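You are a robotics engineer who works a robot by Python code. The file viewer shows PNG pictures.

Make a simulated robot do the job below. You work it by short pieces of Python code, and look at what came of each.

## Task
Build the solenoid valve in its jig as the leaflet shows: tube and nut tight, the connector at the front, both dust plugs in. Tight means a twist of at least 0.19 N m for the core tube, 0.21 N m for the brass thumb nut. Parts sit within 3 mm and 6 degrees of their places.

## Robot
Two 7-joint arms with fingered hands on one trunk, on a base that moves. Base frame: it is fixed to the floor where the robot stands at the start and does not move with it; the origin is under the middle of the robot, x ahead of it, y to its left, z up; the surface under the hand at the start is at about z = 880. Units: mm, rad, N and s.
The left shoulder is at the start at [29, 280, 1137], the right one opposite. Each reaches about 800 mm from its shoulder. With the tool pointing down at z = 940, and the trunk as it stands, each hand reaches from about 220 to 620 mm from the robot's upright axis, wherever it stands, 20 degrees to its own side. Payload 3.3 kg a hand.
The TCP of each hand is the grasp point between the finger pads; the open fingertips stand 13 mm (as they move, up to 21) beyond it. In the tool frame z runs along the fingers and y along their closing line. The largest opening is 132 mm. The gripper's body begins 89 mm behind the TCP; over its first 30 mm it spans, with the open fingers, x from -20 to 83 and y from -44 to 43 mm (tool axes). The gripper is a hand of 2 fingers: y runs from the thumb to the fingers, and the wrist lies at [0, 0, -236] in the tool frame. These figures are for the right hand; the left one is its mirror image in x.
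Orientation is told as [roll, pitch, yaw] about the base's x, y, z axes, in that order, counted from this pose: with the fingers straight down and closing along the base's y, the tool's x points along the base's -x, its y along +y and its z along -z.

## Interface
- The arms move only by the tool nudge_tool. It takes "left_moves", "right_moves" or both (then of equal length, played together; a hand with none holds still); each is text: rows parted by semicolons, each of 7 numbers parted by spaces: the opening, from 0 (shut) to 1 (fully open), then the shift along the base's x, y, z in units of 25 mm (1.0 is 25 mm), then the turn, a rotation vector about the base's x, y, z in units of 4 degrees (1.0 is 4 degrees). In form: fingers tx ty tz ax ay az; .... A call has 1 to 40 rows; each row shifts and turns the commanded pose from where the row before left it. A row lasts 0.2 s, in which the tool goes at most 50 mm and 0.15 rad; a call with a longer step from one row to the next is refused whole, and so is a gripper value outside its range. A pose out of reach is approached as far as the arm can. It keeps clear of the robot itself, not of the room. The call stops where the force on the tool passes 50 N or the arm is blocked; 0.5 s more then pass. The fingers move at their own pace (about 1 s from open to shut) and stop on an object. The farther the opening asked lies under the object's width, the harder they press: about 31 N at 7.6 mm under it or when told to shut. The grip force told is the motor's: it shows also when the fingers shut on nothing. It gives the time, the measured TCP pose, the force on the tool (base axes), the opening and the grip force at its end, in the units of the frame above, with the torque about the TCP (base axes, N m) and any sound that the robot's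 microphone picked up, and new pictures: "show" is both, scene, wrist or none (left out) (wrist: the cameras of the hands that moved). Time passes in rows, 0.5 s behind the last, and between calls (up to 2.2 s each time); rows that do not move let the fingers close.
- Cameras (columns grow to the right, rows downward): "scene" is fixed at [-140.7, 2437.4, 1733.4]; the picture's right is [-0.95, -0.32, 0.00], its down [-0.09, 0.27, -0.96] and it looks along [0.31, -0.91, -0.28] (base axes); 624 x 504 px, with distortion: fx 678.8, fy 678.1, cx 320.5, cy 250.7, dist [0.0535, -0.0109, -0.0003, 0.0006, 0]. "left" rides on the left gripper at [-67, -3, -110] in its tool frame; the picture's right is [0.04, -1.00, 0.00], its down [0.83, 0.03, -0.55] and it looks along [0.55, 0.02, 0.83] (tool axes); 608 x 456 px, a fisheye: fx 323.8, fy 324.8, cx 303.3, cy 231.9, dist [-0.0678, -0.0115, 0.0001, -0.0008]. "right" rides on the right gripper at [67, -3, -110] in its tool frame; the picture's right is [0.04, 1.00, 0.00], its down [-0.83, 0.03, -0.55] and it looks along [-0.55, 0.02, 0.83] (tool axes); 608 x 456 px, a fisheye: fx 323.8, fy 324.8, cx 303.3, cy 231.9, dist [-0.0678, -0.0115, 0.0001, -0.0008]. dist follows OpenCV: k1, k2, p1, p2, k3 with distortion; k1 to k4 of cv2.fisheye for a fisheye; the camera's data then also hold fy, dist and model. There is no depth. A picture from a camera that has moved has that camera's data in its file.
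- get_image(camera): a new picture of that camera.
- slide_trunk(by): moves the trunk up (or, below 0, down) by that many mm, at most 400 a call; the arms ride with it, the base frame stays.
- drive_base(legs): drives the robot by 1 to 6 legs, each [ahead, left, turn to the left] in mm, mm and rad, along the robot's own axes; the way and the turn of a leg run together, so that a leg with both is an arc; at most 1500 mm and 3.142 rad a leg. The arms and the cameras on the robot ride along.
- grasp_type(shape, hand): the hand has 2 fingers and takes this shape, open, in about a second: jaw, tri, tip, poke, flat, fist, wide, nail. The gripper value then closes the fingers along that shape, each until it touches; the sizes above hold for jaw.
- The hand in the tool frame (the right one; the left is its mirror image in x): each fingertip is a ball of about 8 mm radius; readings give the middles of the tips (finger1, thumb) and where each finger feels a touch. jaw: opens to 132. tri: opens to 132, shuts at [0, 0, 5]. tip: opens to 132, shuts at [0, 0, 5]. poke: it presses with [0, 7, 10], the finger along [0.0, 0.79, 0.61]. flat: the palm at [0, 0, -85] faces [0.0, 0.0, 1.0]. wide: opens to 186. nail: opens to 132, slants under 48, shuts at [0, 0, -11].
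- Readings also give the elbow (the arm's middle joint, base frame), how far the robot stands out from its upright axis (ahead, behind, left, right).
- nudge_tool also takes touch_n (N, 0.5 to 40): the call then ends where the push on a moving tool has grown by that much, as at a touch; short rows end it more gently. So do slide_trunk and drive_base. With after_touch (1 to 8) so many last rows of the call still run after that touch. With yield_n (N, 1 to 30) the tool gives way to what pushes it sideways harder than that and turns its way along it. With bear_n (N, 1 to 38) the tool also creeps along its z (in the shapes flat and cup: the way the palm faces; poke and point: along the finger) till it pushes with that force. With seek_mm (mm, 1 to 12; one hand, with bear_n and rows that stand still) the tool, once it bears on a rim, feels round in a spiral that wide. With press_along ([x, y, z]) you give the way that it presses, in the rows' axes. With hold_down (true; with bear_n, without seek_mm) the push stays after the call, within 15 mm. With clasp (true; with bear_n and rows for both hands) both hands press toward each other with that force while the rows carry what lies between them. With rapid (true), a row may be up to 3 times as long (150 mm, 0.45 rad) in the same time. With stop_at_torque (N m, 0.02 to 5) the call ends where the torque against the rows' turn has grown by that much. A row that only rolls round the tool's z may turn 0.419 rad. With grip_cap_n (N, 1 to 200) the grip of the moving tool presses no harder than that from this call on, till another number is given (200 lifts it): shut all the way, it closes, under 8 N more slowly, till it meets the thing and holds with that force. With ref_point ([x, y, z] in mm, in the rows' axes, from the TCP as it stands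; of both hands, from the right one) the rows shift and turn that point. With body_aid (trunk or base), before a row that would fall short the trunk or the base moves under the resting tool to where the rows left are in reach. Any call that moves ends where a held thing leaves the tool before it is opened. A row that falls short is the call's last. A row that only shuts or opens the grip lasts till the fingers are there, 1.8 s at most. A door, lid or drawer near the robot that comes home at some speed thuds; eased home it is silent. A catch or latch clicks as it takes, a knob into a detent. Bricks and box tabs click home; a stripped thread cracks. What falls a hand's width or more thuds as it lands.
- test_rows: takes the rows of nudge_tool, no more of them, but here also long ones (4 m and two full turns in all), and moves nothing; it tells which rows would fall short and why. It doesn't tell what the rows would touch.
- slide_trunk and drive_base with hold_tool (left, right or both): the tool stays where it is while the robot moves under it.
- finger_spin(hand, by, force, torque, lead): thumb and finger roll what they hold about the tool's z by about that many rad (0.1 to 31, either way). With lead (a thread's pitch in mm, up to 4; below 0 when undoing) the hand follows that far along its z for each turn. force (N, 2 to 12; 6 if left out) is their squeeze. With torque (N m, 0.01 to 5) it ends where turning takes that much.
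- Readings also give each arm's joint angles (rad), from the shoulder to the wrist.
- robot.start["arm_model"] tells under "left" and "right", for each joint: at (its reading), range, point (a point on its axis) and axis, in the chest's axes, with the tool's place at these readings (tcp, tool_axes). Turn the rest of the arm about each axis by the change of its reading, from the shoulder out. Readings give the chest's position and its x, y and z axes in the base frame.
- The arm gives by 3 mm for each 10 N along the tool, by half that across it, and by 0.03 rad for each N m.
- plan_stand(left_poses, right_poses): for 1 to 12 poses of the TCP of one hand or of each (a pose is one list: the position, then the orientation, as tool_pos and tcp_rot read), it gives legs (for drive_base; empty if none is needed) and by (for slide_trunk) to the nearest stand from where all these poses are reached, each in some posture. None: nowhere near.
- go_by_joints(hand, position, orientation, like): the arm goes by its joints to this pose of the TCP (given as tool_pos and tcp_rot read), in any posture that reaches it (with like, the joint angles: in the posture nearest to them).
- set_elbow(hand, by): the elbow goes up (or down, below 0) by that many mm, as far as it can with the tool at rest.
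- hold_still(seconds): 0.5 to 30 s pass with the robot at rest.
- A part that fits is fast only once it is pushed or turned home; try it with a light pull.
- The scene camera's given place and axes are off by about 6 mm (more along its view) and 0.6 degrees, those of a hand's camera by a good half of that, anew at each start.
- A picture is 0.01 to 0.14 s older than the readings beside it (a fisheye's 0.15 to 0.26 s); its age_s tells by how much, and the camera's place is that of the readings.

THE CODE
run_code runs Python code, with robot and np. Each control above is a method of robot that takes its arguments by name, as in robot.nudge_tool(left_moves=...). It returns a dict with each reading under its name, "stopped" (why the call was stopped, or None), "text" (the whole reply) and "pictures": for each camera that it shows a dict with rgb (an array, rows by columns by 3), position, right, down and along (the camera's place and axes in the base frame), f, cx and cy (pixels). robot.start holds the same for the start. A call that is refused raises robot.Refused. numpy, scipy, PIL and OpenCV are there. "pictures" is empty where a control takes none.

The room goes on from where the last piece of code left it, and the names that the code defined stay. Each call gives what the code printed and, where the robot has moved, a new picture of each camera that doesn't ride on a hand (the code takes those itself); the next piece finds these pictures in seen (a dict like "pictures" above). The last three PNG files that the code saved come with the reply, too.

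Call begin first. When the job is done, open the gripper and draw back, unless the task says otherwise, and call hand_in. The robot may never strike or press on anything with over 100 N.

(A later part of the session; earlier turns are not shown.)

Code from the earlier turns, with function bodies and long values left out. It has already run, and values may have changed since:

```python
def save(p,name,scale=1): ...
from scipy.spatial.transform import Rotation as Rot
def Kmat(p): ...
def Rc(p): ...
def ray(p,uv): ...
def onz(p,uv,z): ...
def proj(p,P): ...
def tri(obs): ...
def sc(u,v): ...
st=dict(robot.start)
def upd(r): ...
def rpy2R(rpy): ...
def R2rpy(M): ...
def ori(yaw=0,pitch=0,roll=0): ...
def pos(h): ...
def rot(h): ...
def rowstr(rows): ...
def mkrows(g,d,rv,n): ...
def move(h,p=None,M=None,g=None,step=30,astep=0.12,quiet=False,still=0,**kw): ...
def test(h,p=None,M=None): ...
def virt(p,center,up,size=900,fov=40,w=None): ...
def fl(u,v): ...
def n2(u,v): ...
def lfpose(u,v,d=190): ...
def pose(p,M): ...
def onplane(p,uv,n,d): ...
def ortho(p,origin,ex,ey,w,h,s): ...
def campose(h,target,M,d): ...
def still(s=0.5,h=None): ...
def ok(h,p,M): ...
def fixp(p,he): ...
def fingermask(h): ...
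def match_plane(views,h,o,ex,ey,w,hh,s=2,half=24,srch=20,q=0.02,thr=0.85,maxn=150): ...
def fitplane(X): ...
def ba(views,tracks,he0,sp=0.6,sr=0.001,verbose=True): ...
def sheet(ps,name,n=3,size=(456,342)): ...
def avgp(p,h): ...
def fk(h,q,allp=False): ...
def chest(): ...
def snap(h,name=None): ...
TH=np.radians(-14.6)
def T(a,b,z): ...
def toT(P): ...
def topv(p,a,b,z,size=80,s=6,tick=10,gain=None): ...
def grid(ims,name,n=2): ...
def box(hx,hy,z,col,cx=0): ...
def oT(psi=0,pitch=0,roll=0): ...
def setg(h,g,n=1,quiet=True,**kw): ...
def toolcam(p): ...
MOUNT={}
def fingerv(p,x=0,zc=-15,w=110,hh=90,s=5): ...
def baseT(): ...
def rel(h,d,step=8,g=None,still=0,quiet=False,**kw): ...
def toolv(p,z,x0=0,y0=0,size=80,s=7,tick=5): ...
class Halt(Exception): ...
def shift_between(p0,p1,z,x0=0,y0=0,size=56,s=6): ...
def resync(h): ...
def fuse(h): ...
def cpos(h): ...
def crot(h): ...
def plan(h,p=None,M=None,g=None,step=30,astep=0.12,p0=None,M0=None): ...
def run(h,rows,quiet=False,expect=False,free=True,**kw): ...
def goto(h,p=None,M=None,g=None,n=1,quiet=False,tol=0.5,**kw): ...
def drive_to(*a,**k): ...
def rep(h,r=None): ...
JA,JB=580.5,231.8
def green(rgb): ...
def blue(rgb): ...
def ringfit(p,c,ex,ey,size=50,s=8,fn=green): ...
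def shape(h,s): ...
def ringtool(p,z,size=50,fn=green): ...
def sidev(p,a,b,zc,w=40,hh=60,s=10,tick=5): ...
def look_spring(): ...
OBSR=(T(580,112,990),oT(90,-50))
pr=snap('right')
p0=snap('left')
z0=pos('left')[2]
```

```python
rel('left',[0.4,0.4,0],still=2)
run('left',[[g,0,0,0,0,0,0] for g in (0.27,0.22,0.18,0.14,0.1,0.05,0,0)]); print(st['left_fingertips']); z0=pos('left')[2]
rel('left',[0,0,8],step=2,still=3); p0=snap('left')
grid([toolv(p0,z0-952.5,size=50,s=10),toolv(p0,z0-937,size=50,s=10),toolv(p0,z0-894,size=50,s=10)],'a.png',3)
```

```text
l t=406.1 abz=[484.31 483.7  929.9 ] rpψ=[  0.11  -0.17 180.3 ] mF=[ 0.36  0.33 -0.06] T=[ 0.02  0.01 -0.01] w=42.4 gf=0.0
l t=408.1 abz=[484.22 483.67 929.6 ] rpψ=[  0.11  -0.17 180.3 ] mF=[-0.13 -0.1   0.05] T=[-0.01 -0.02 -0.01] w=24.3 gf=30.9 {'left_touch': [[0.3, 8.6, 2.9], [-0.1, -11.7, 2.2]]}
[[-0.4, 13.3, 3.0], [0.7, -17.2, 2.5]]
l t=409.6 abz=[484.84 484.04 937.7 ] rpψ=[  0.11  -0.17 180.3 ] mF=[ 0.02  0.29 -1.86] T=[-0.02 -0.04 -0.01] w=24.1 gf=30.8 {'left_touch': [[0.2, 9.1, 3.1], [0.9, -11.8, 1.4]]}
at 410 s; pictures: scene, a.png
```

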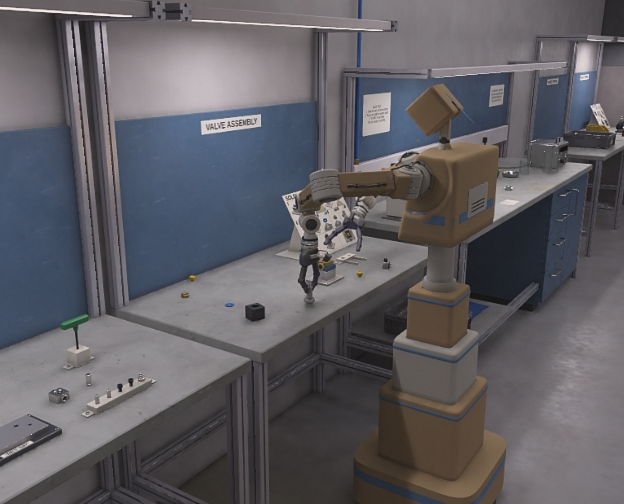

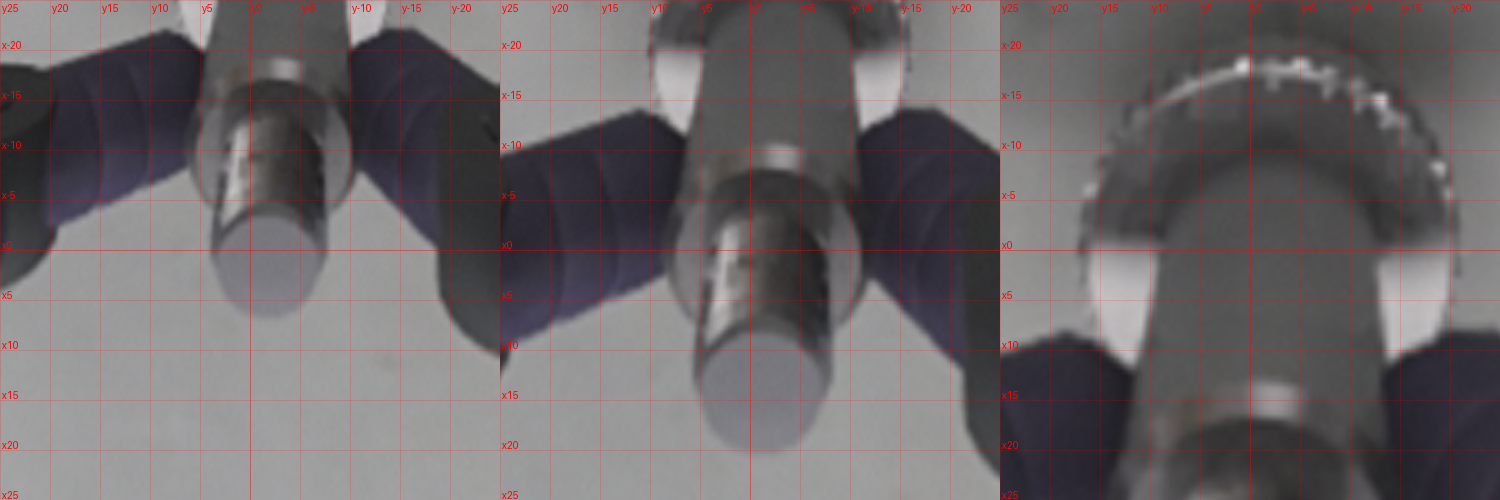

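```python
move('left',T(490,470,1052),oT(180),step=8,quiet=True)
move('left',T(JA-0.6,JB-1.6,1052),oT(180),step=9,quiet=True)
goto('left',T(JA-0.6,JB-1.6,1042),oT(180),step=4)
def look_tube():
    p=snap('left'); pr=snap('right'); print('cam',toT(p['position']-p['R']@MOUNT['left'][0]),'cmd',toT(cpos('left')))
    return [sidev(pr,JA,JB,995,70,100,7),np.pad(toolv(p,z0-894,size=70,s=7),((0,210),(0,0),(0,0))),np.pad(toolv(p,pos('left')[2]-959.6,size=70,s=7),((0,210),(0,0),(0,0)))]
grid(look_tube(),'a.png',3)
```

```text
l t=421.1 abz=[ 579.77  228.73 1042.4 ] rpψ=[ -0.11   0.23 179.78] mF=[ 0.21  0.23 -1.65] T=[ 0.01 -0.06 -0.02] w=24.0 gf=30.7 {'left_touch': [[0.6, 9.3, 2.8], [0.2, -12.4, 1.6]]}
cam [ 579.42  228.04 1043.18] cmd [ 579.87  229.91 1042.08]
at 421 s; pictures: scene, a.png
```

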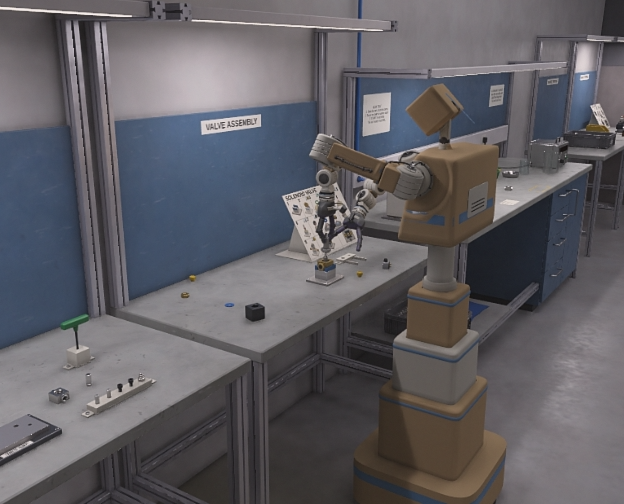

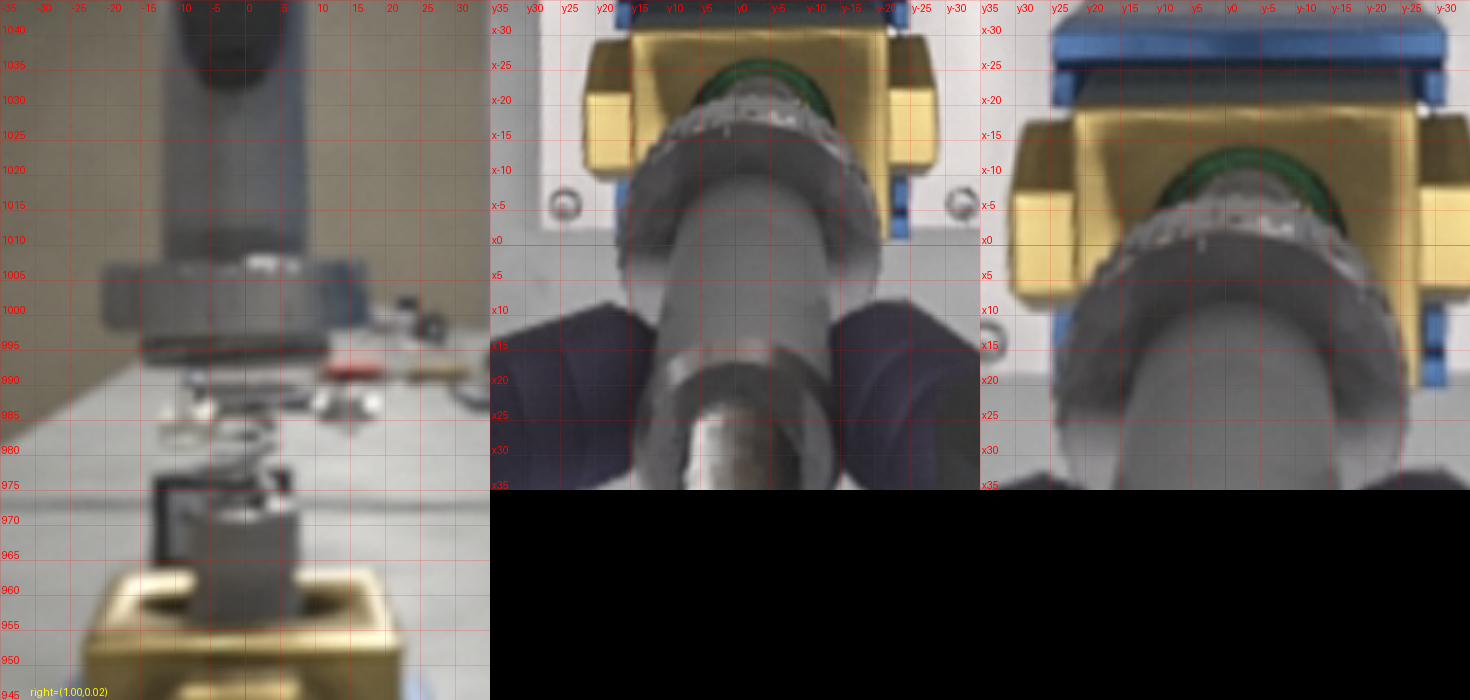

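```python
rel('left',[1.2,0.6,-3],step=1.5,still=2,quiet=True)
rel('left',[0,0,-12],step=1.5,still=3,touch_n=2.5)
grid(look_tube(),'a.png',3)
```

```text
l t=424.6 abz=[ 581.54  230.64 1027.6 ] rpψ=[ -0.11   0.23 179.78] mF=[ 0.01  0.14 -1.81] T=[-0.01 -0.   -0.03] w=24.0 gf=31.0 {'left_touch': [[0.5, 8.9, 3.4], [-0.4, -11.6, 2.4]]}
cam [ 580.69  230.29 1027.48] cmd [ 581.02  230.56 1027.01]
at 425 s; pictures: scene, a.png
```

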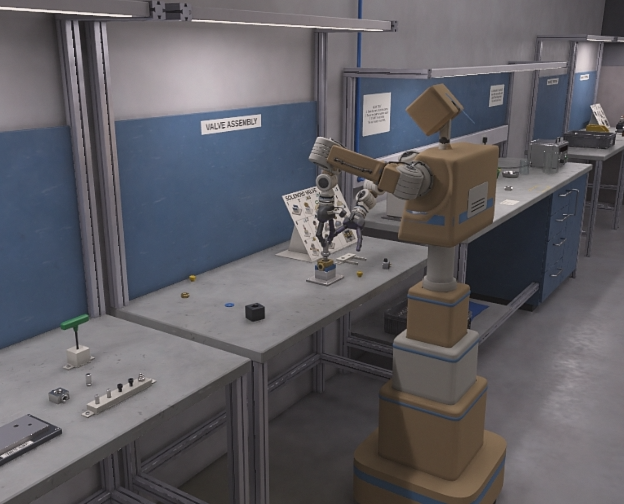

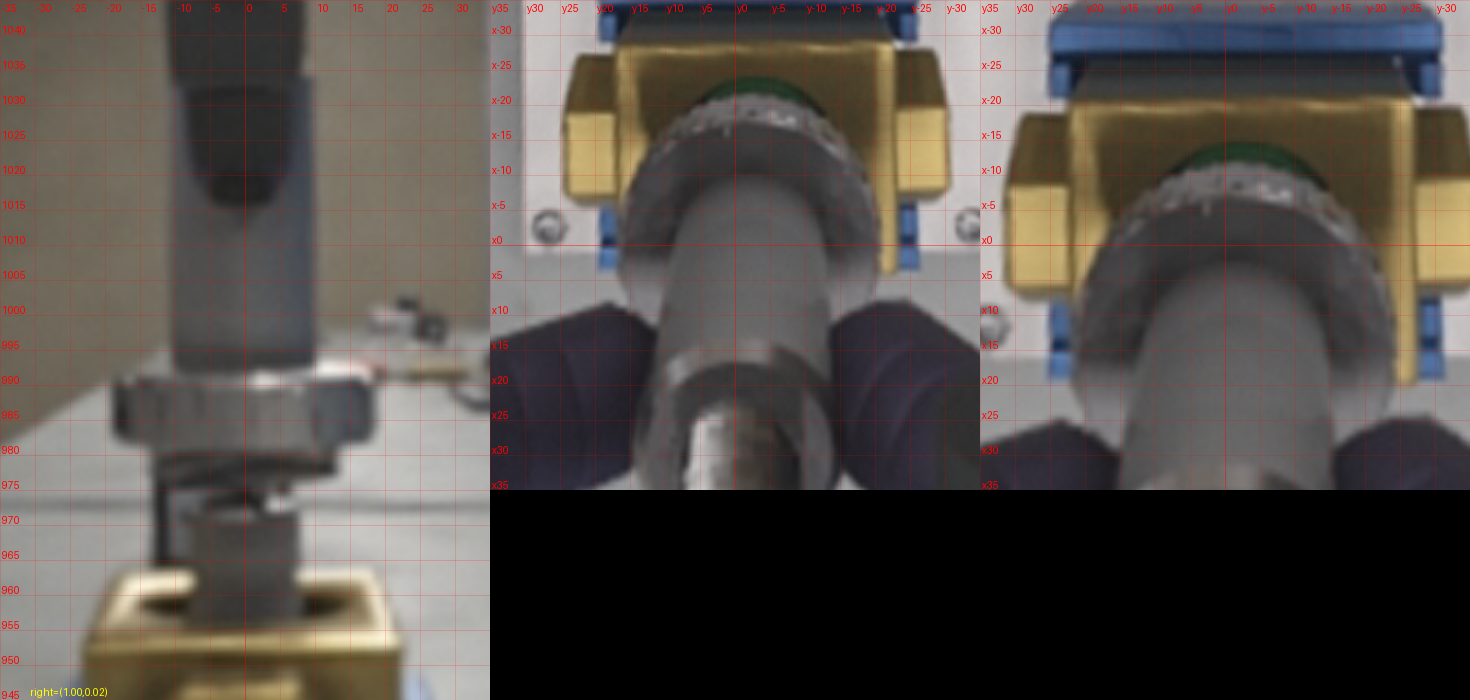

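```python
r=rel('left',[0.1,0.2,-26],step=1.2,touch_n=2.5,expect=True); still(1,'left')
grid(look_tube(),'a.png',3)
```

```text
l t=428.9 abz=[ 580.23  230.5  1008.8 ] rpψ=[ -0.11   0.29 179.78] F=[ 1.1  0.6 -0.7] T=[-0.    0.01  0.01] w=24.3 gf=31.4 STOP: stopped in row 19 (left hand): the force on the tool changed by as much as was asked; the commanded pose now lies on the row's line, as far along as the tool got {'left_touch': [[0.4, 9.2, 3.0], [0.3, -11.6, 1.8]]}
l t=429.9 abz=[ 580.41  230.24 1008.8 ] rpψ=[ -0.11   0.23 179.78] mF=[ 1.46  1.82 -1.73] T=[0.05 0.03 0.01] w=24.3 gf=31.0 {'left_touch': [[-0.4, 8.3, 2.8], [-0.3, -12.3, 2.6]]}
cam [ 580.06  230.16 1008.78] cmd [ 580.23  230.5  1008.8 ]
at 430 s; pictures: scene, a.png
```

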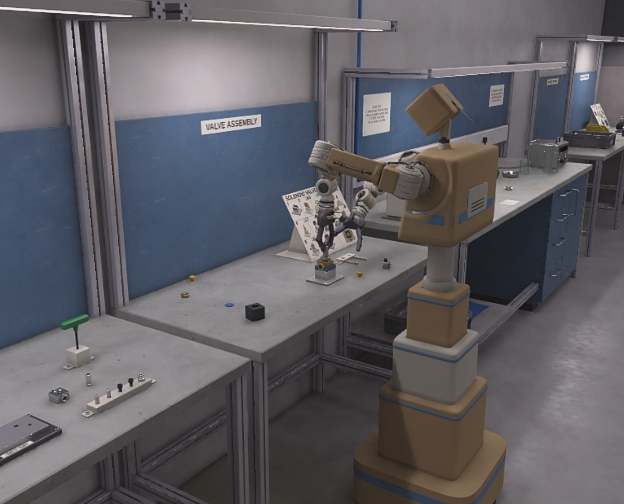

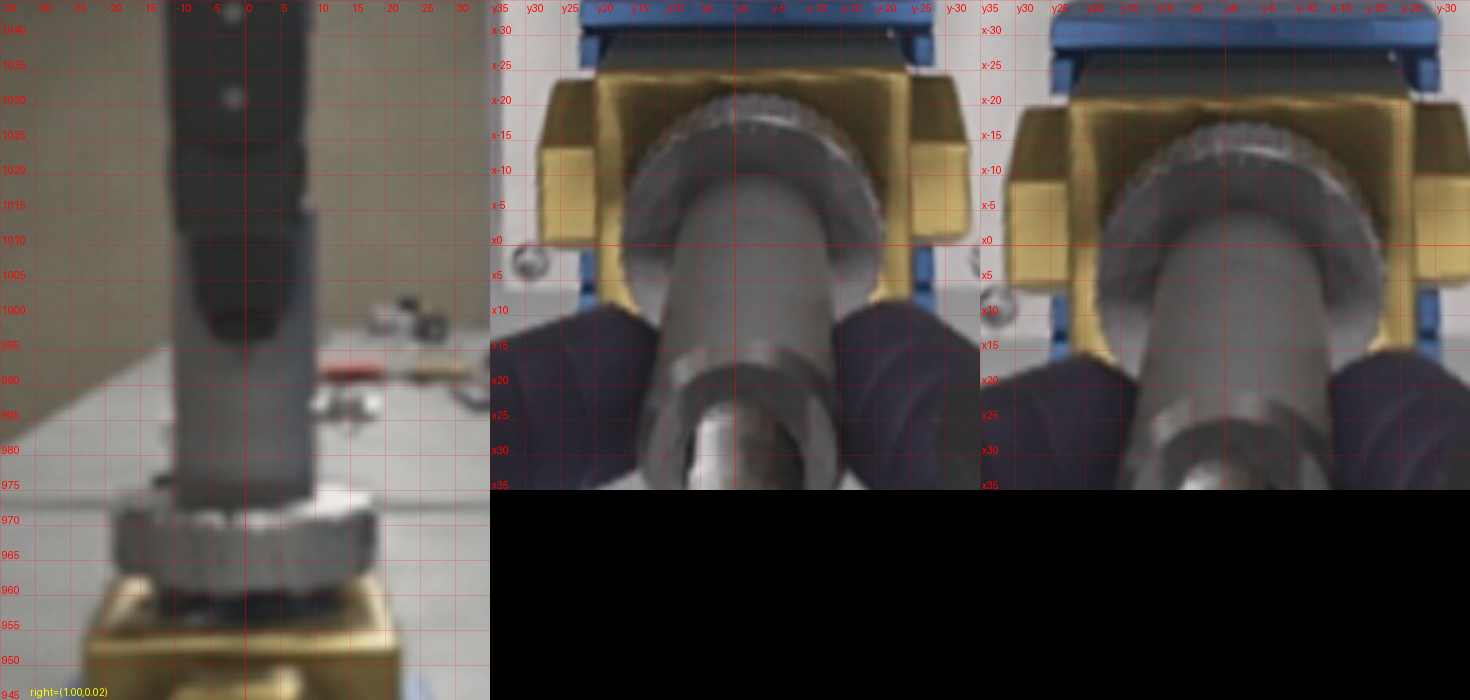

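```python
rel('left',[0.3,0.4,0],still=4,free=False)
rel('left',[0,0,-1.5],step=0.5,still=4,free=False)
def spinrows(deg,per=12,g=0,dz=0):
    n=int(np.ceil(abs(deg)/per)); return [[g,0,0,dz/25/n,0,0,deg/4/n]]*n
def flange(p,z=None):
    return sidev(p,JA,JB,970,60,40,12)
ims=[flange(snap('right'))]
r=run('left',spinrows(-60,6)+[[0]*7]*3,stop_at_torque=0.15,expect=True,free=False)
ims.append(flange(snap('right')))
grid(ims,'a.png')
```

```text
l t=430.9 abz=[ 580.41  230.24 1008.8 ] rpψ=[ -0.11   0.23 179.78] mF=[ 1.73  2.32 -1.67] T=[0.   0.02 0.  ] w=24.3 gf=31.1 {'left_touch': [[-0.2, 7.9, 3.1], [0.2, -12.4, 3.2]]}
l t=432.4 abz=[ 580.28  230.31 1008.5 ] rpψ=[ -0.11   0.29 179.78] mF=[2.21 1.62 2.68] T=[ 0.04 -0.02 -0.01] w=24.3 gf=31.5 {'left_touch': [[1.1, 8.0, 1.7], [-0.3, -12.4, 3.6]]}
l t=435.1 abz=[ 579.83  230.09 1007.5 ] rpψ=[ -0.11   0.34 119.8 ] mF=[-3.41  2.44  4.06] T=[-0.01 -0.    0.06] w=24.2 gf=31.1 {'left_touch': [[-0.1, 8.1, 1.9], [-0.3, -11.9, 1.9]]}
at 435 s; pictures: scene, a.png
```

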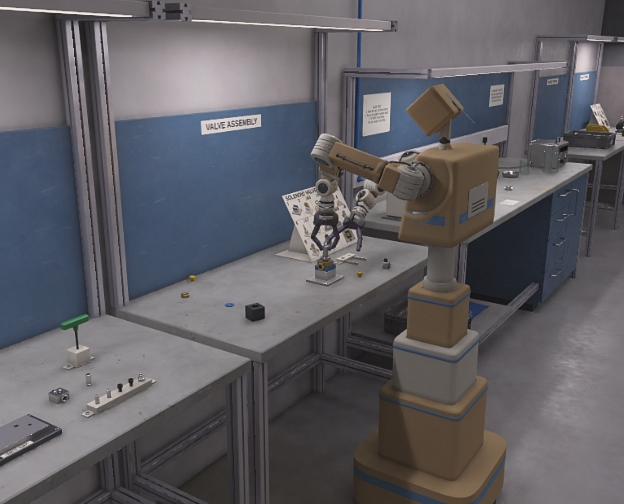

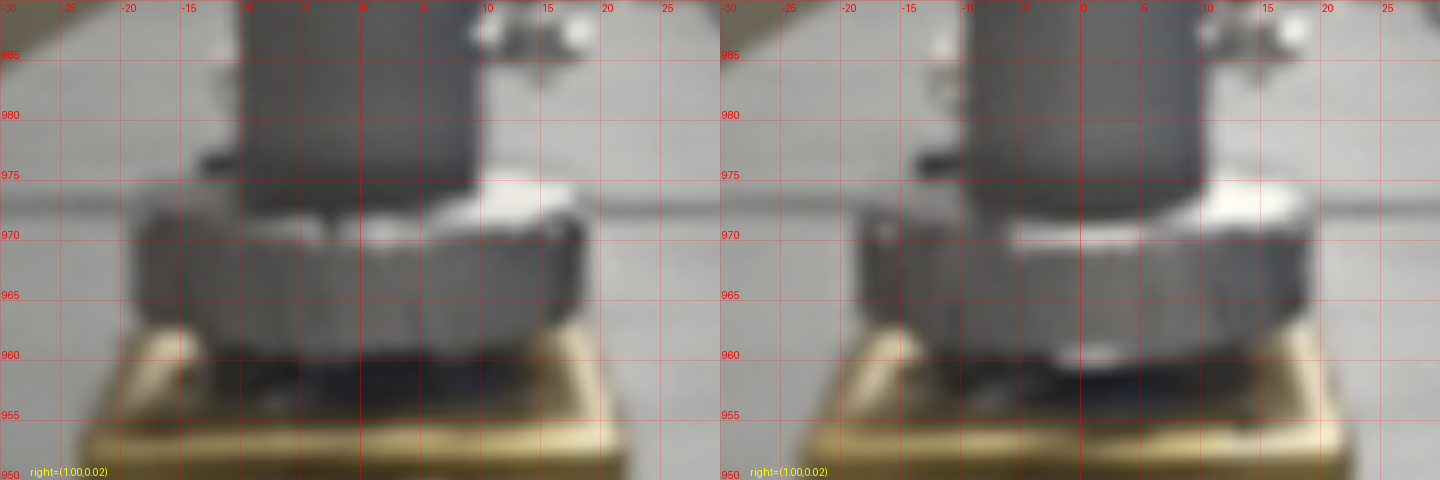

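```python
def screw(h,deg,off,pitch=1.5,per=6,tq=0.15,g=0,hold=4,quiet=False):
    "turn about the vertical through the point off (tool frame), feeding down with the pitch"
    n=int(np.ceil(abs(deg)/per)); M=crot(h); rows=[]; o=M@np.array(off,float)
    for i in range(n):
        o2=Rot.from_euler('z',deg/n,degrees=True).apply(o); d=o-o2; d[2]=pitch*deg/n/360; o=o2
        rows.append([g,*(d/25),0,0,deg/n/4])
    kw={} if tq is None else dict(stop_at_torque=tq)
    return run(h,rows+[[g,0,0,0,0,0,0]]*hold,expect=True,free=False,quiet=quiet,**kw)
def relax(h,fz=None,k=0.25,r=None):
    r=still(0.6); F=toT(r[h+'_mean force']); d=np.array([F[0]*k,F[1]*k,0 if fz is None else (F[2]-fz)*0.3])
    return rel(h,np.clip(d,-2,2),still=4,free=False)
rel('left',[-1.2,1.1,0.3],still=4,free=False)
ims=[]
for i in range(3):
    r=screw('left',-55,[0.3,-2,0]); ims.append(flange(snap('right')))
    if r['stopped']: break
print(st['left_joint angles'])
grid(ims,'a.png')
```

```text
l t=436.2 abz=[ 579.27  230.25 1007.5 ] rpψ=[ -0.17   0.34 119.74] mF=[-0.58  0.39  3.18] T=[0.02 0.01 0.05] w=24.2 gf=30.5 {'left_touch': [[0.4, 8.0, 1.5], [0.3, -12.0, 2.0]]}
l t=439.1 abz=[ 578.04  233.76 1008.4 ] rpψ=[ 0.    0.34 65.08] mF=[-0.4   0.05  1.3 ] T=[-0.02 -0.03  0.01] w=24.2 gf=31.2 {'left_touch': [[0.3, 7.9, 2.0], [0.0, -12.3, 2.3]]}
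l t=442.0 abz=[ 579.48  235.37 1007.9 ] rpψ=[-0.17  0.46  9.79] mF=[-2.88 -1.7   1.  ] T=[-0.03 -0.01  0.06] w=24.2 gf=30.9 {'left_touch': [[-0.1, 7.5, 1.8], [0.4, -11.4, 2.9]]}
l t=444.9 abz=[ 582.97  233.9  1007.7 ] rpψ=[ -0.4    0.17 -45.1 ] mF=[-2.21  0.81 -0.36] T=[-0.    0.04  0.03] w=24.2 gf=31.1 {'left_touch': [[-0.6, 8.0, 3.0], [-0.3, -11.9, 2.9]]}
[1.97, 0.192, -2.244, 1.667, -0.948, 0.333, -2.489]
at 445 s; pictures: scene, a.png
```

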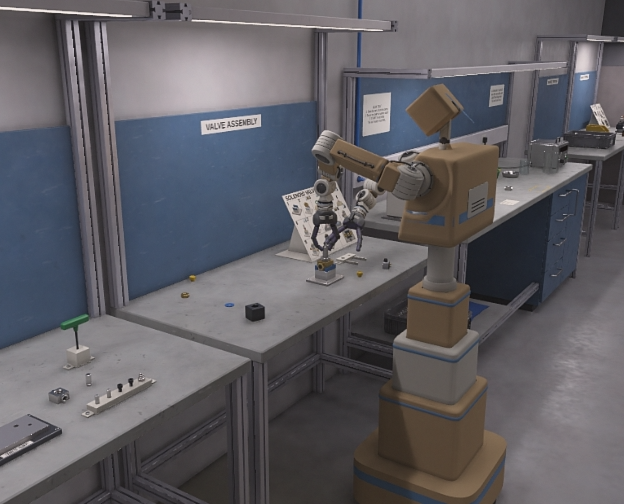

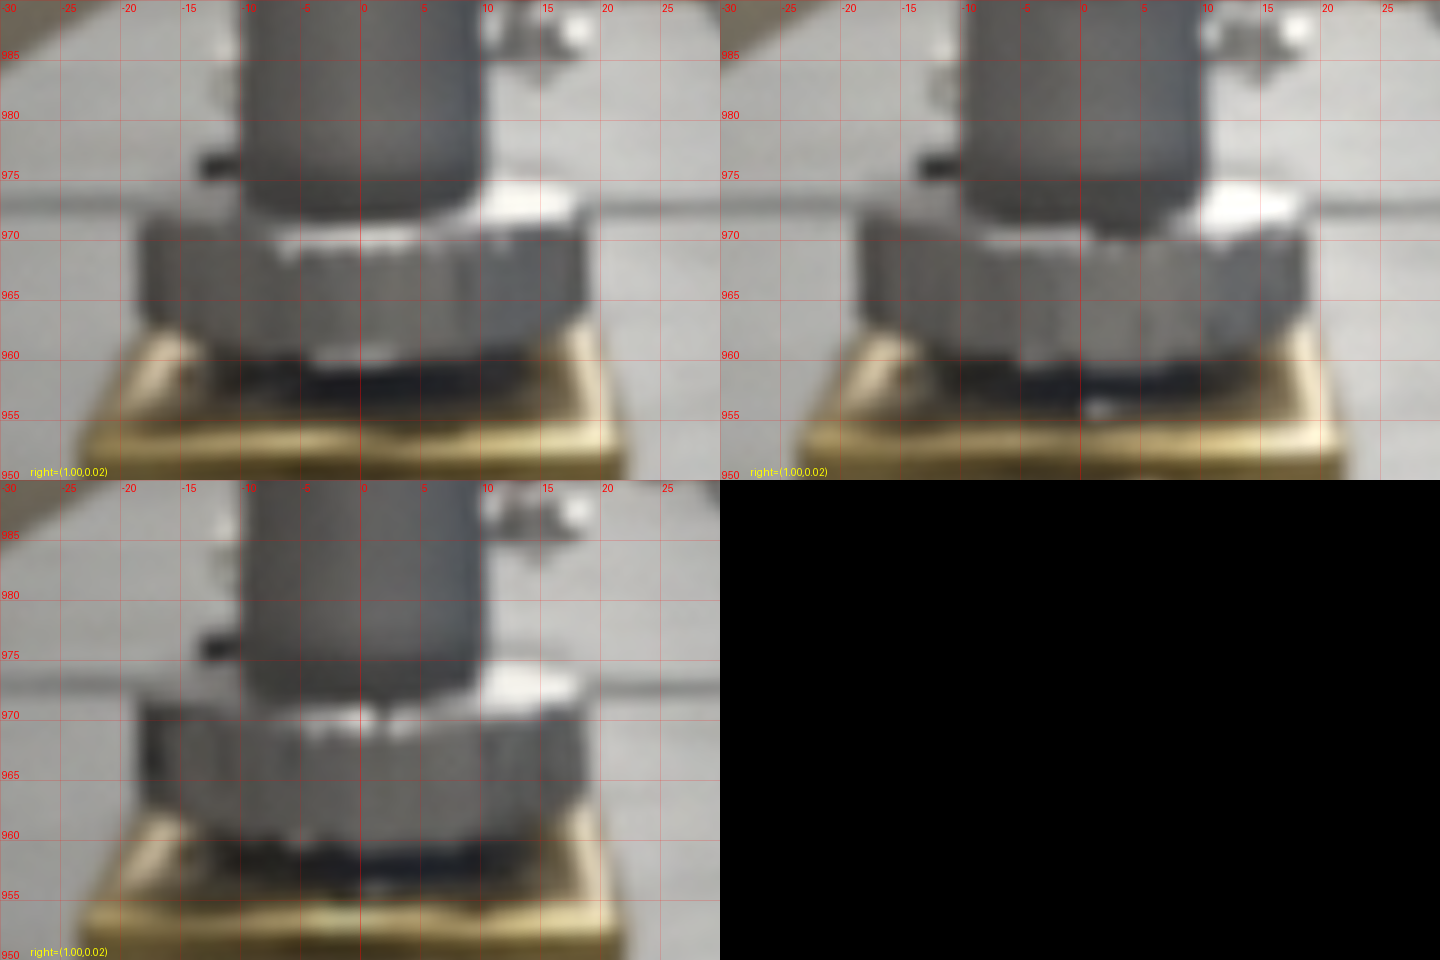

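```python
rel('left',[-0.4,0.2,1.5],step=0.5,still=4,free=False)
rel('left',[0,0,-1.5],step=0.5,still=3,free=False)
AX=np.array([580.6,232.5]); OFF=[0.3,-1.7,0]
def regrip(h,psi,z,gopen,off,closeseq,ax=None):
    ax=AX if ax is None else ax
    run(h,[[gopen,0,0,0,0,0,0]]*1,quiet=True); resync(h)
    cur=(np.degrees(R2rpy(crot(h))[2]-TH)+90)%360-90; d=psi-cur
    run(h,spinrows(d,16,g=gopen)+[[gopen,0,0,0,0,0,0]]*2,quiet=True)
    M=oT(psi); goto(h,T(ax[0],ax[1],z)-M@np.array(off),M,n=2)
    return run(h,[[g,0,0,0,0,0,0] for g in closeseq])
regrip('left',255,1006,0.3,OFF,(0.22,0.18,0.14,0.1,0.05,0,0,0))
ims=[]
for i in range(5):
    r=screw('left',-61,OFF)
    if r['stopped']: break
    F=toT(r['left_mean force'])
    if np.linalg.norm(F[:2])>2.5 or abs(F[2]-1)>2.5: relax('left',1.0)
grid([flange(snap('right'))],'a.png',1)
```

```text
l t=446.6 abz=[ 583.38  233.9  1008.  ] rpψ=[ -0.29   0.23 -45.04] mF=[-1.4   0.43 -3.43] T=[ 0.   -0.01  0.04] w=24.2 gf=31.1 {'left_touch': [[-0.2, 7.7, 2.1], [0.4, -12.1, 2.5]]}
l t=447.9 abz=[ 582.94  234.   1007.7 ] rpψ=[ -0.29   0.23 -45.04] mF=[-2.15 -0.76  0.  ] T=[-0.01 -0.03  0.02] w=24.2 gf=30.8 {'left_touch': [[-0.6, 8.5, 3.1], [-0.5, -12.4, 2.8]]}
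l t=453.9 abz=[ 582.59  232.56 1006.2 ] rpψ=[  0.17   0.   254.62] mF=[-0.4  -0.23  0.02] T=[0.   0.03 0.02] w=39.9 gf=0.2
l t=456.3 abz=[ 581.44  231.44 1005.5 ] rpψ=[  0.17  -0.11 254.57] mF=[-0.7   0.04 -0.1 ] T=[ 0.02  0.01 -0.03] w=22.2 gf=31.3 {'left_touch': [[0.5, 10.1, 2.8], [-0.9, -11.5, 3.2]]}
l t=459.4 abz=[ 580.41  232.2  1004.3 ] rpψ=[ -0.06  -0.23 193.71] mF=[ 0.12  0.34 -0.25] T=[-0.07 -0.03  0.05] w=22.0 gf=31.0 {'left_touch': [[-0.8, 9.8, 2.7], [-0.3, -11.3, 3.3]]}
l t=463.1 abz=[ 580.12  232.13 1005.5 ] rpψ=[  0.11  -0.17 132.51] mF=[0.76 1.57 0.03] T=[0.   0.   0.03] w=22.0 gf=31.1 {'left_touch': [[-0.1, 10.4, 2.6], [0.4, -11.0, 2.9]]}
l t=466.6 abz=[ 578.42  232.3  1006.4 ] rpψ=[ 0.06 -0.11 71.55] mF=[ 0.94 -0.87  0.03] T=[0.01 0.01 0.02] w=21.9 gf=30.9 {'left_touch': [[0.6, 10.0, 2.6], [-0.4, -11.0, 2.9]]}
l t=469.7 abz=[ 579.65  235.1  1004.4 ] rpψ=[ 0.23  0.   10.7 ] mF=[-0.31 -1.14  0.03] T=[-0.06 -0.02  0.03] w=21.5 gf=30.5 {'left_touch': [[0.0, 10.2, 3.0], [0.1, -11.2, 2.8]]}
l t=472.8 abz=[ 581.29  233.98 1004.7 ] rpψ=[  0.11  -0.17 -50.43] mF=[-0.57 -0.68 -0.11] T=[ 0.   -0.01  0.05] w=21.5 gf=31.0 {'left_touch': [[0.3, 9.8, 2.6], [-0.3, -10.6, 3.1]]}
at 473 s; pictures: scene, a.png
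```

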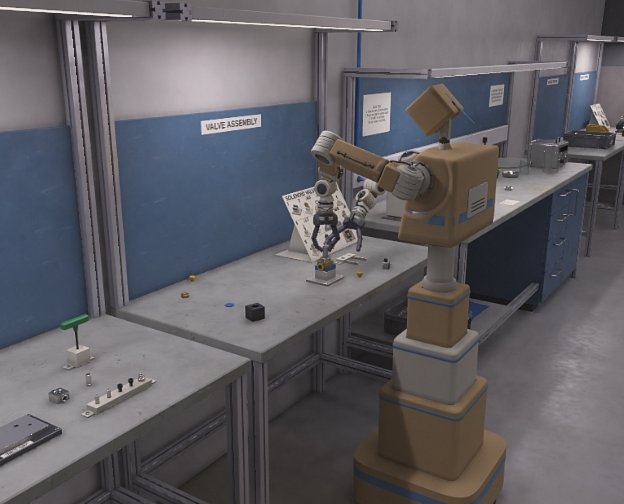

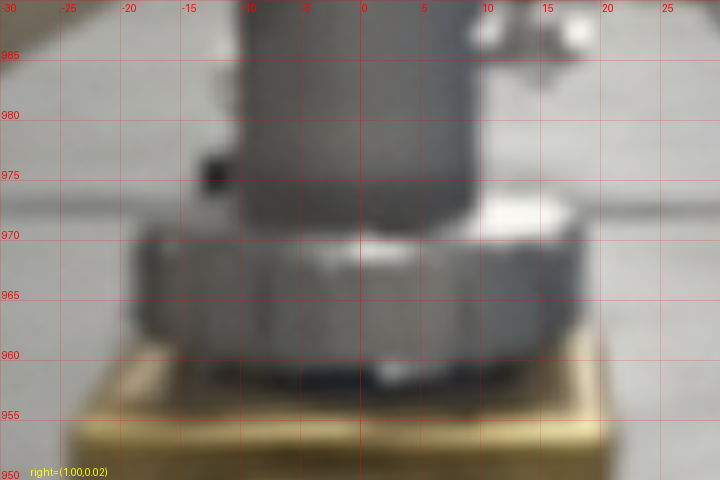

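```python
pa=snap('right'); la=snap('left')
run('left',[[0.3,0,0,0,0,0,0]]*3); resync('left')
pb=snap('right'); lb=snap('left')
grid([sidev(p,JA,JB-24.3,950,70,60,10) for p in (pr,pa,pb)],'a.png',3)
grid([topv(p,JA,JB,959.6,80,8,5) for p in (la,lb)],'b.png',2)
```

```text
l t=474.8 abz=[ 581.65  234.18 1004.8 ] rpψ=[  0.11  -0.17 -50.55] mF=[-0.15 -0.32 -1.08] T=[0.04 0.04 0.01] w=39.5 gf=0.1
at 475 s; pictures: scene, b.png
```

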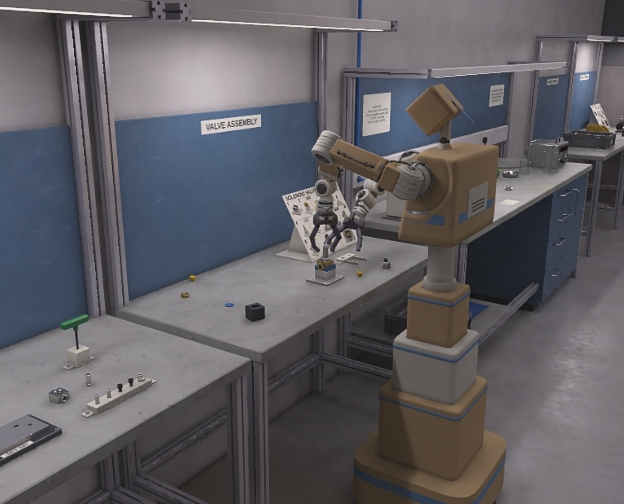

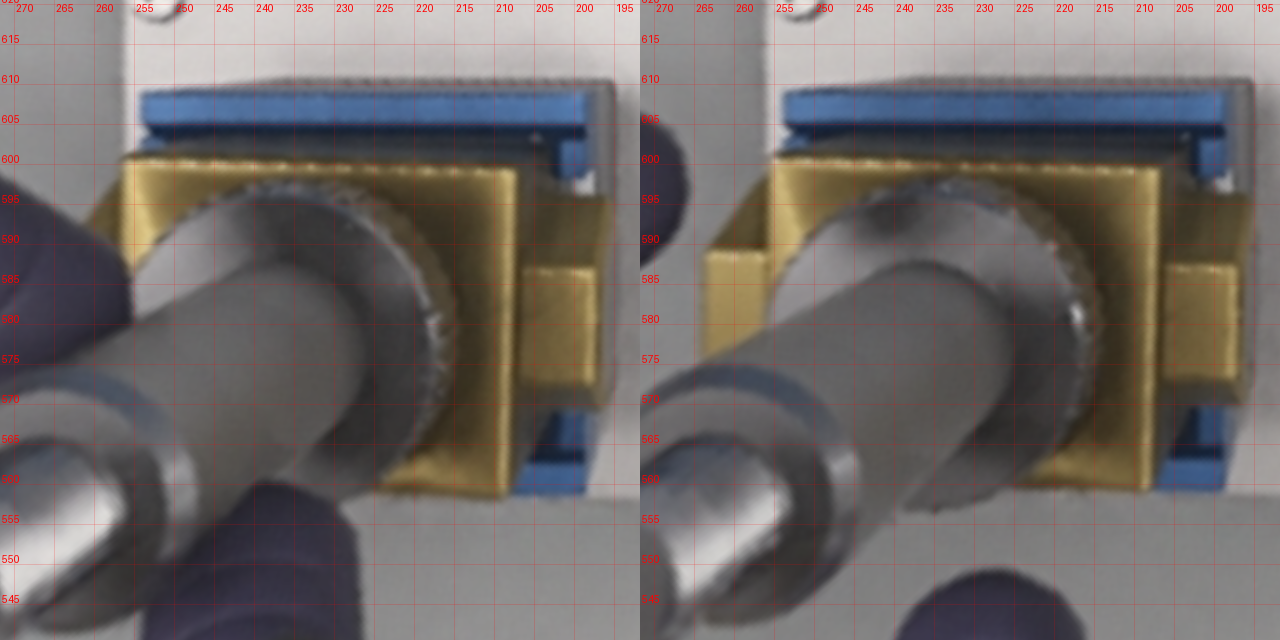

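View /workdir/runs/start0/a.png

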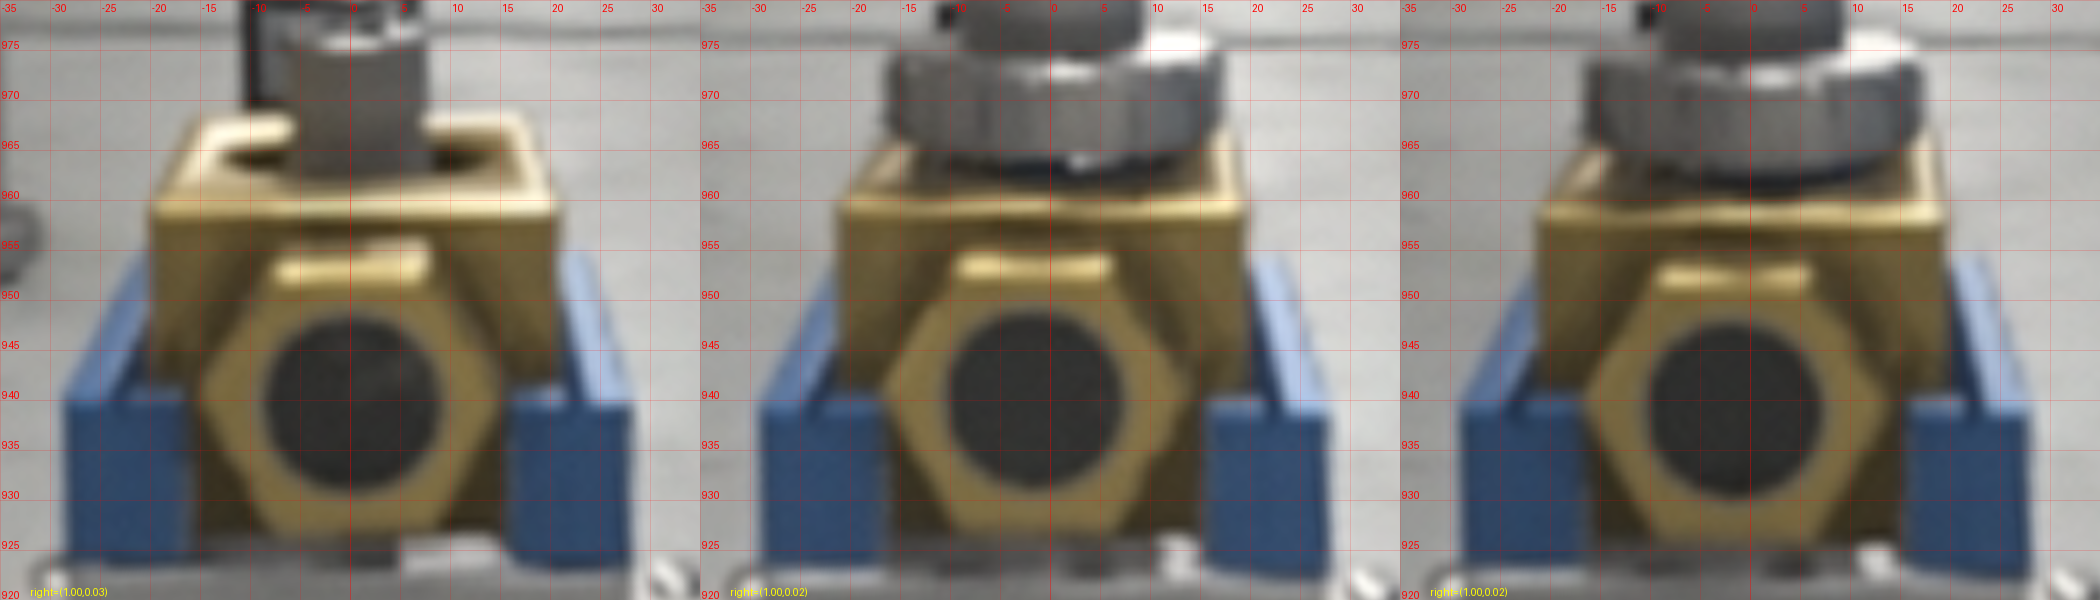

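```python
AX=np.array([580.3,232.6]); OFF=[0.1,-1.0,0]
def stroke(h,z,gopen,closeseq,off,psi0=255,n=5,seg=-61,tq=0.13,fz=3.5,pitch=1.5):
    regrip(h,psi0,z,gopen,off,closeseq)
    relax(h,fz)
    for i in range(n):
        r=screw(h,seg,off,pitch=pitch,tq=tq,per=5)
        if r['stopped']: return r
        F=toT(r[h+'_mean force'])
        if toT(st[h+'_wrist_torque'])[2]>0.15: return r
        if np.linalg.norm(F[:2])>2.5 or abs(F[2]-fz)>2: relax(h,fz)
    return r
CS=(0.22,0.18,0.14,0.1,0.05,0,0,0)
r=stroke('left',1004.5,0.3,CS,OFF)
grid([sidev(snap('right'),JA,JB,965,70,50,12)],'a.png',1)
```

```text
l t=481.1 abz=[ 580.51  231.81 1005.  ] rpψ=[  0.    -0.11 254.97] mF=[-0.09  0.03  0.23] T=[0.01 0.   0.  ] w=39.5 gf=0.2
l t=483.5 abz=[ 580.2   231.84 1004.6 ] rpψ=[ -0.17  -0.11 255.08] mF=[-0.45  0.38 -0.16] T=[ 0.   -0.01  0.07] w=21.1 gf=30.7 {'left_touch': [[0.6, 8.7, 3.2], [0.2, -10.5, 3.0]]}
l t=485.2 abz=[ 581.15  233.32 1004.3 ] rpψ=[ -0.17  -0.11 255.08] mF=[1.   0.93 0.26] T=[-0.   -0.02  0.  ] w=21.1 gf=31.4 {'left_touch': [[0.5, 10.1, 3.0], [1.7, -10.9, 3.8]]}
l t=488.7 abz=[ 580.12  232.13 1004.9 ] rpψ=[  0.06   0.06 194.16] mF=[2.06 1.22 1.  ] T=[-0.   -0.02  0.03] w=21.2 gf=31.1 {'left_touch': [[-0.4, 10.5, 3.8], [0.3, -11.5, 2.6]]}
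l t=490.4 abz=[ 580.39  232.3  1004.8 ] rpψ=[  0.06   0.   194.28] mF=[ 0.88 -0.3   0.88] T=[-0.01  0.01  0.05] w=21.2 gf=31.2 {'left_touch': [[0.3, 10.0, 2.8], [1.2, -10.7, 3.0]]}
l t=493.9 abz=[ 578.03  232.2  1003.3 ] rpψ=[  0.     0.06 133.26] mF=[-0.05 -0.62  0.57] T=[-0.02  0.03  0.01] w=21.2 gf=30.9 {'left_touch': [[0.0, 9.4, 3.2], [1.2, -10.9, 3.0]]}
l t=495.6 abz=[ 578.03  232.2  1003.1 ] rpψ=[  0.     0.06 133.26] mF=[-0.09 -0.5   3.42] T=[-0.03  0.    0.02] w=21.2 gf=30.7 {'left_touch': [[-0.3, 10.4, 3.0], [1.2, -11.2, 3.5]]}
l t=499.1 abz=[ 579.73  234.4  1003.3 ] rpψ=[-0.06 -0.17 72.01] mF=[2.28 0.96 3.85] T=[0.   0.   0.01] w=21.2 gf=31.0 {'left_touch': [[0.0, 10.2, 3.7], [1.0, -10.9, 2.8]]}
l t=502.6 abz=[ 580.79  233.54 1002.5 ] rpψ=[-0.06  0.29 11.16] mF=[ 0.32 -0.41  4.54] T=[-0.    0.01  0.05] w=21.3 gf=30.7 {'left_touch': [[-0.4, 10.5, 3.4], [0.6, -10.5, 2.6]]}
l t=506.1 abz=[ 582.    233.24 1003.2 ] rpψ=[ -0.4   -0.11 -49.74] mF=[ 0.91 -1.94  0.33] T=[-0.01 -0.    0.03] w=21.2 gf=31.0 {'left_touch': [[0.1, 9.3, 2.6], [0.1, -10.7, 3.5]]}
l t=507.8 abz=[ 582.15  233.07 1003.  ] rpψ=[ -0.4   -0.06 -49.74] mF=[-0.74  0.11  3.44] T=[-0.01  0.02  0.02] w=21.3 gf=31.5 {'left_touch': [[0.8, 9.8, 1.9], [0.3, -10.3, 2.6]]}
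at 508 s; pictures: scene, a.png
```

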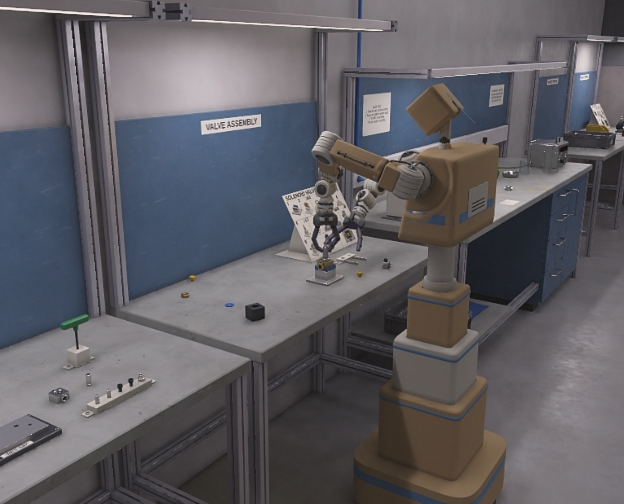

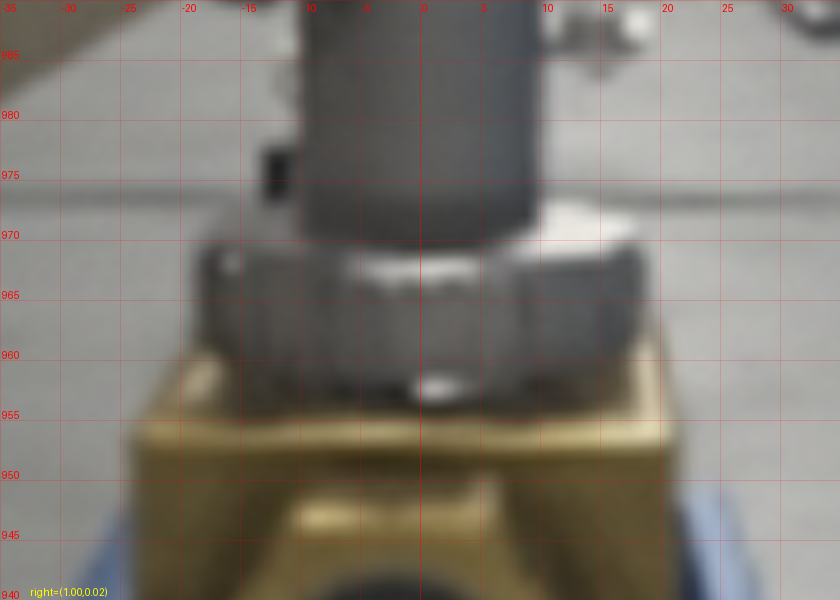

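```python
r=stroke('left',1003,0.3,CS,[0.3,-0.6,0],seg=-40,n=7,tq=0.12)
grid([sidev(snap('right'),JA,JB,965,70,50,12)],'a.png',1)
```

```text
l t=515.8 abz=[ 579.47  231.85 1001.7 ] rpψ=[ -0.06   0.17 254.74] mF=[ 0.07 -0.03 -0.42] T=[-0.03 -0.04 -0.01] w=38.9 gf=0.0
l t=518.2 abz=[ 579.37  231.83 1001.3 ] rpψ=[  0.06   0.17 254.74] mF=[ 0.26 -0.17  0.12] T=[ 0.01 -0.02 -0.07] w=21.8 gf=31.7 {'left_touch': [[-0.2, 10.5, 3.1], [-0.5, -10.8, 2.5]]}
l t=519.9 abz=[ 579.62  231.68 1001.2 ] rpψ=[ -0.06   0.17 254.74] mF=[-1.47  0.93  0.9 ] T=[-0.04  0.01 -0.04] w=21.8 gf=30.9 {'left_touch': [[0.0, 10.1, 2.9], [-1.3, -10.4, 2.9]]}
l t=522.4 abz=[ 580.05  232.   1002.6 ] rpψ=[  0.17  -0.29 215.09] mF=[-0.53 -0.58  1.02] T=[ 0.01 -0.02  0.01] w=21.7 gf=31.1 {'left_touch': [[-0.4, 10.0, 3.0], [-0.8, -11.1, 2.9]]}
l t=524.1 abz=[ 580.05  232.   1002.4 ] rpψ=[  0.17  -0.29 215.09] mF=[-0.44 -0.28  3.15] T=[0.01 0.04 0.03] w=21.7 gf=30.4 {'left_touch': [[0.0, 10.9, 2.7], [-0.5, -11.0, 2.7]]}
l t=526.6 abz=[ 579.49  232.17 1002.4 ] rpψ=[  0.11  -0.29 175.14] mF=[ 0.14 -0.42  1.47] T=[-0.    0.01  0.06] w=21.7 gf=30.8 {'left_touch': [[-0.5, 10.0, 3.3], [0.5, -11.3, 3.3]]}
l t=528.3 abz=[ 579.49  232.17 1002.3 ] rpψ=[  0.11  -0.29 175.14] mF=[-0.27 -0.52  3.1 ] T=[-0.02 -0.03  0.03] w=21.7 gf=31.1 {'left_touch': [[-0.1, 9.6, 3.6], [-0.2, -10.7, 3.2]]}
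l t=530.8 abz=[ 579.05  232.67 1000.9 ] rpψ=[  0.11  -0.17 135.09] mF=[ 0.88 -0.33  1.84] T=[ 0.02 -0.01  0.05] w=21.7 gf=31.3 {'left_touch': [[-0.3, 10.0, 2.7], [0.3, -11.1, 3.6]]}
l t=533.3 abz=[ 579.24  233.14 1000.7 ] rpψ=[ 0.52 -0.11 95.5 ] mF=[0.37 0.12 1.55] T=[-0.01 -0.04  0.01] w=21.7 gf=31.3 {'left_touch': [[-1.0, 10.1, 3.4], [0.3, -11.1, 3.4]]}
l t=535.8 abz=[ 580.27  234.33 1000.9 ] rpψ=[ 0.4  -0.17 55.45] mF=[1.38 0.02 1.14] T=[0.   0.   0.04] w=21.7 gf=31.1 {'left_touch': [[0.7, 9.9, 2.8], [0.3, -11.1, 3.2]]}
l t=537.5 abz=[ 580.27  234.33 1000.9 ] rpψ=[ 0.4  -0.17 55.45] mF=[ 0.68 -0.09  1.33] T=[-0.01 -0.01  0.05] w=21.7 gf=31.1 {'left_touch': [[-0.3, 10.5, 3.7], [-0.1, -11.4, 3.4]]}
l t=539.8 abz=[ 580.8   234.27 1000.7 ] rpψ=[ 0.29  0.29 16.61] F=[ 0.7 -0.3  2. ] T=[0.02 0.01 0.09] w=21.7 gf=31.2 STOP: stopped in row 9 (left hand): the torque grew by the amount asked; the commanded pose is now the measured one {'left_touch': [[0.1, 9.9, 3.2], [-0.9, -11.6, 3.7]]}
at 540 s; pictures: scene, a.png
```

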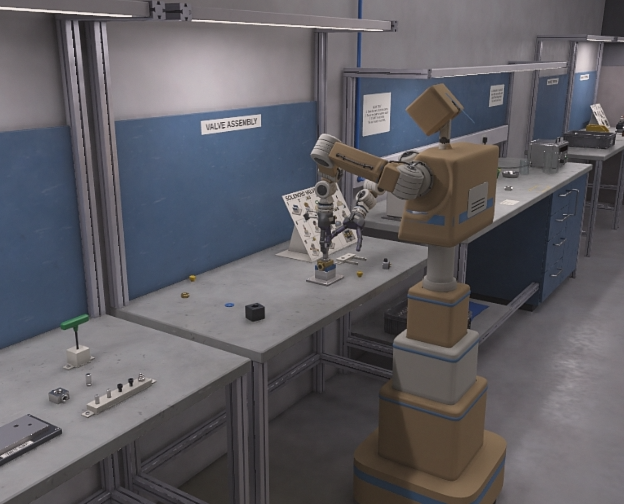

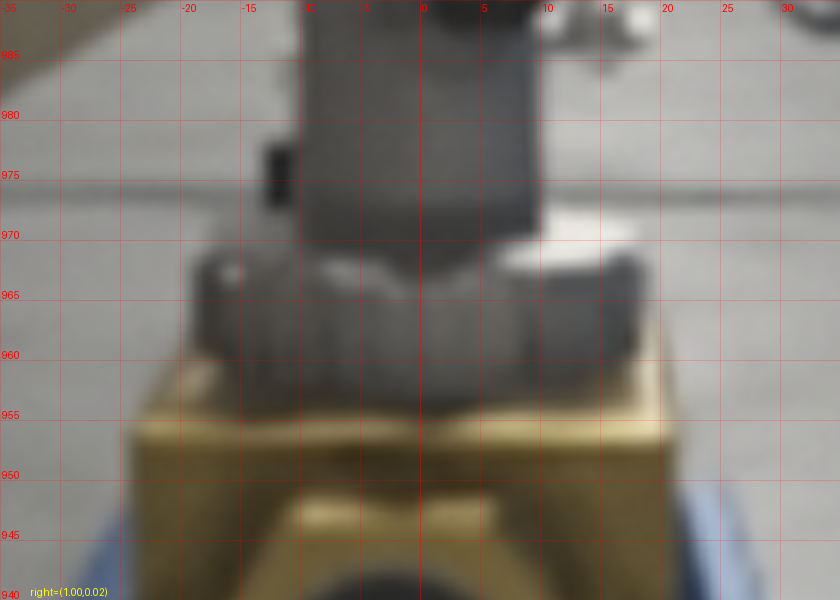

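```python
def meantq(h,n=6):
    Ts=[];Fs=[]
    for i in range(n):
        r=still(0.5); Ts.append(toT(st[h+'_wrist_torque'])); Fs.append(toT(r[h+'_mean force']))
    return np.mean(Ts,0),np.mean(Fs,0)
def psi(h): return (np.degrees(st[h+'_tcp_rot'][2]-TH)+90)%360-90
def tighten(h,off,target,step=3,nmax=14):
    last=[]
    for i in range(nmax):
        r=screw(h,-step,off,pitch=1.5,per=1.5,tq=None,hold=1,quiet=True)
        Tq,F=meantq(h,4); print('psi %.1f Tz %.3f F'%(psi(h),Tq[2]),F,st.get(h+'_touch'),st[h+'_gripper_width'],{k:v for k,v in r.items() if 'sound' in k or 'hear' in k})
        if r['stopped'] or Tq[2]>=target: break
tighten('left',[0,-0.6,0],0.28)
```

```text
psi 13.9 Tz 0.217 F [ 0.05 -0.7   1.11] [[0.5, 9.8, 2.5], [0.9, -11.1, 2.5]] 21.7 {}
psi 11.1 Tz 0.243 F [-0.73 -1.05  1.06] [[-0.2, 9.7, 3.5], [0.7, -10.7, 3.2]] 21.7 {}
psi 7.8 Tz 0.290 F [-0.47 -0.45  0.64] [[0.1, 10.3, 2.9], [-0.2, -10.7, 2.6]] 21.5 {}
at 548 s; pictures: scene
```

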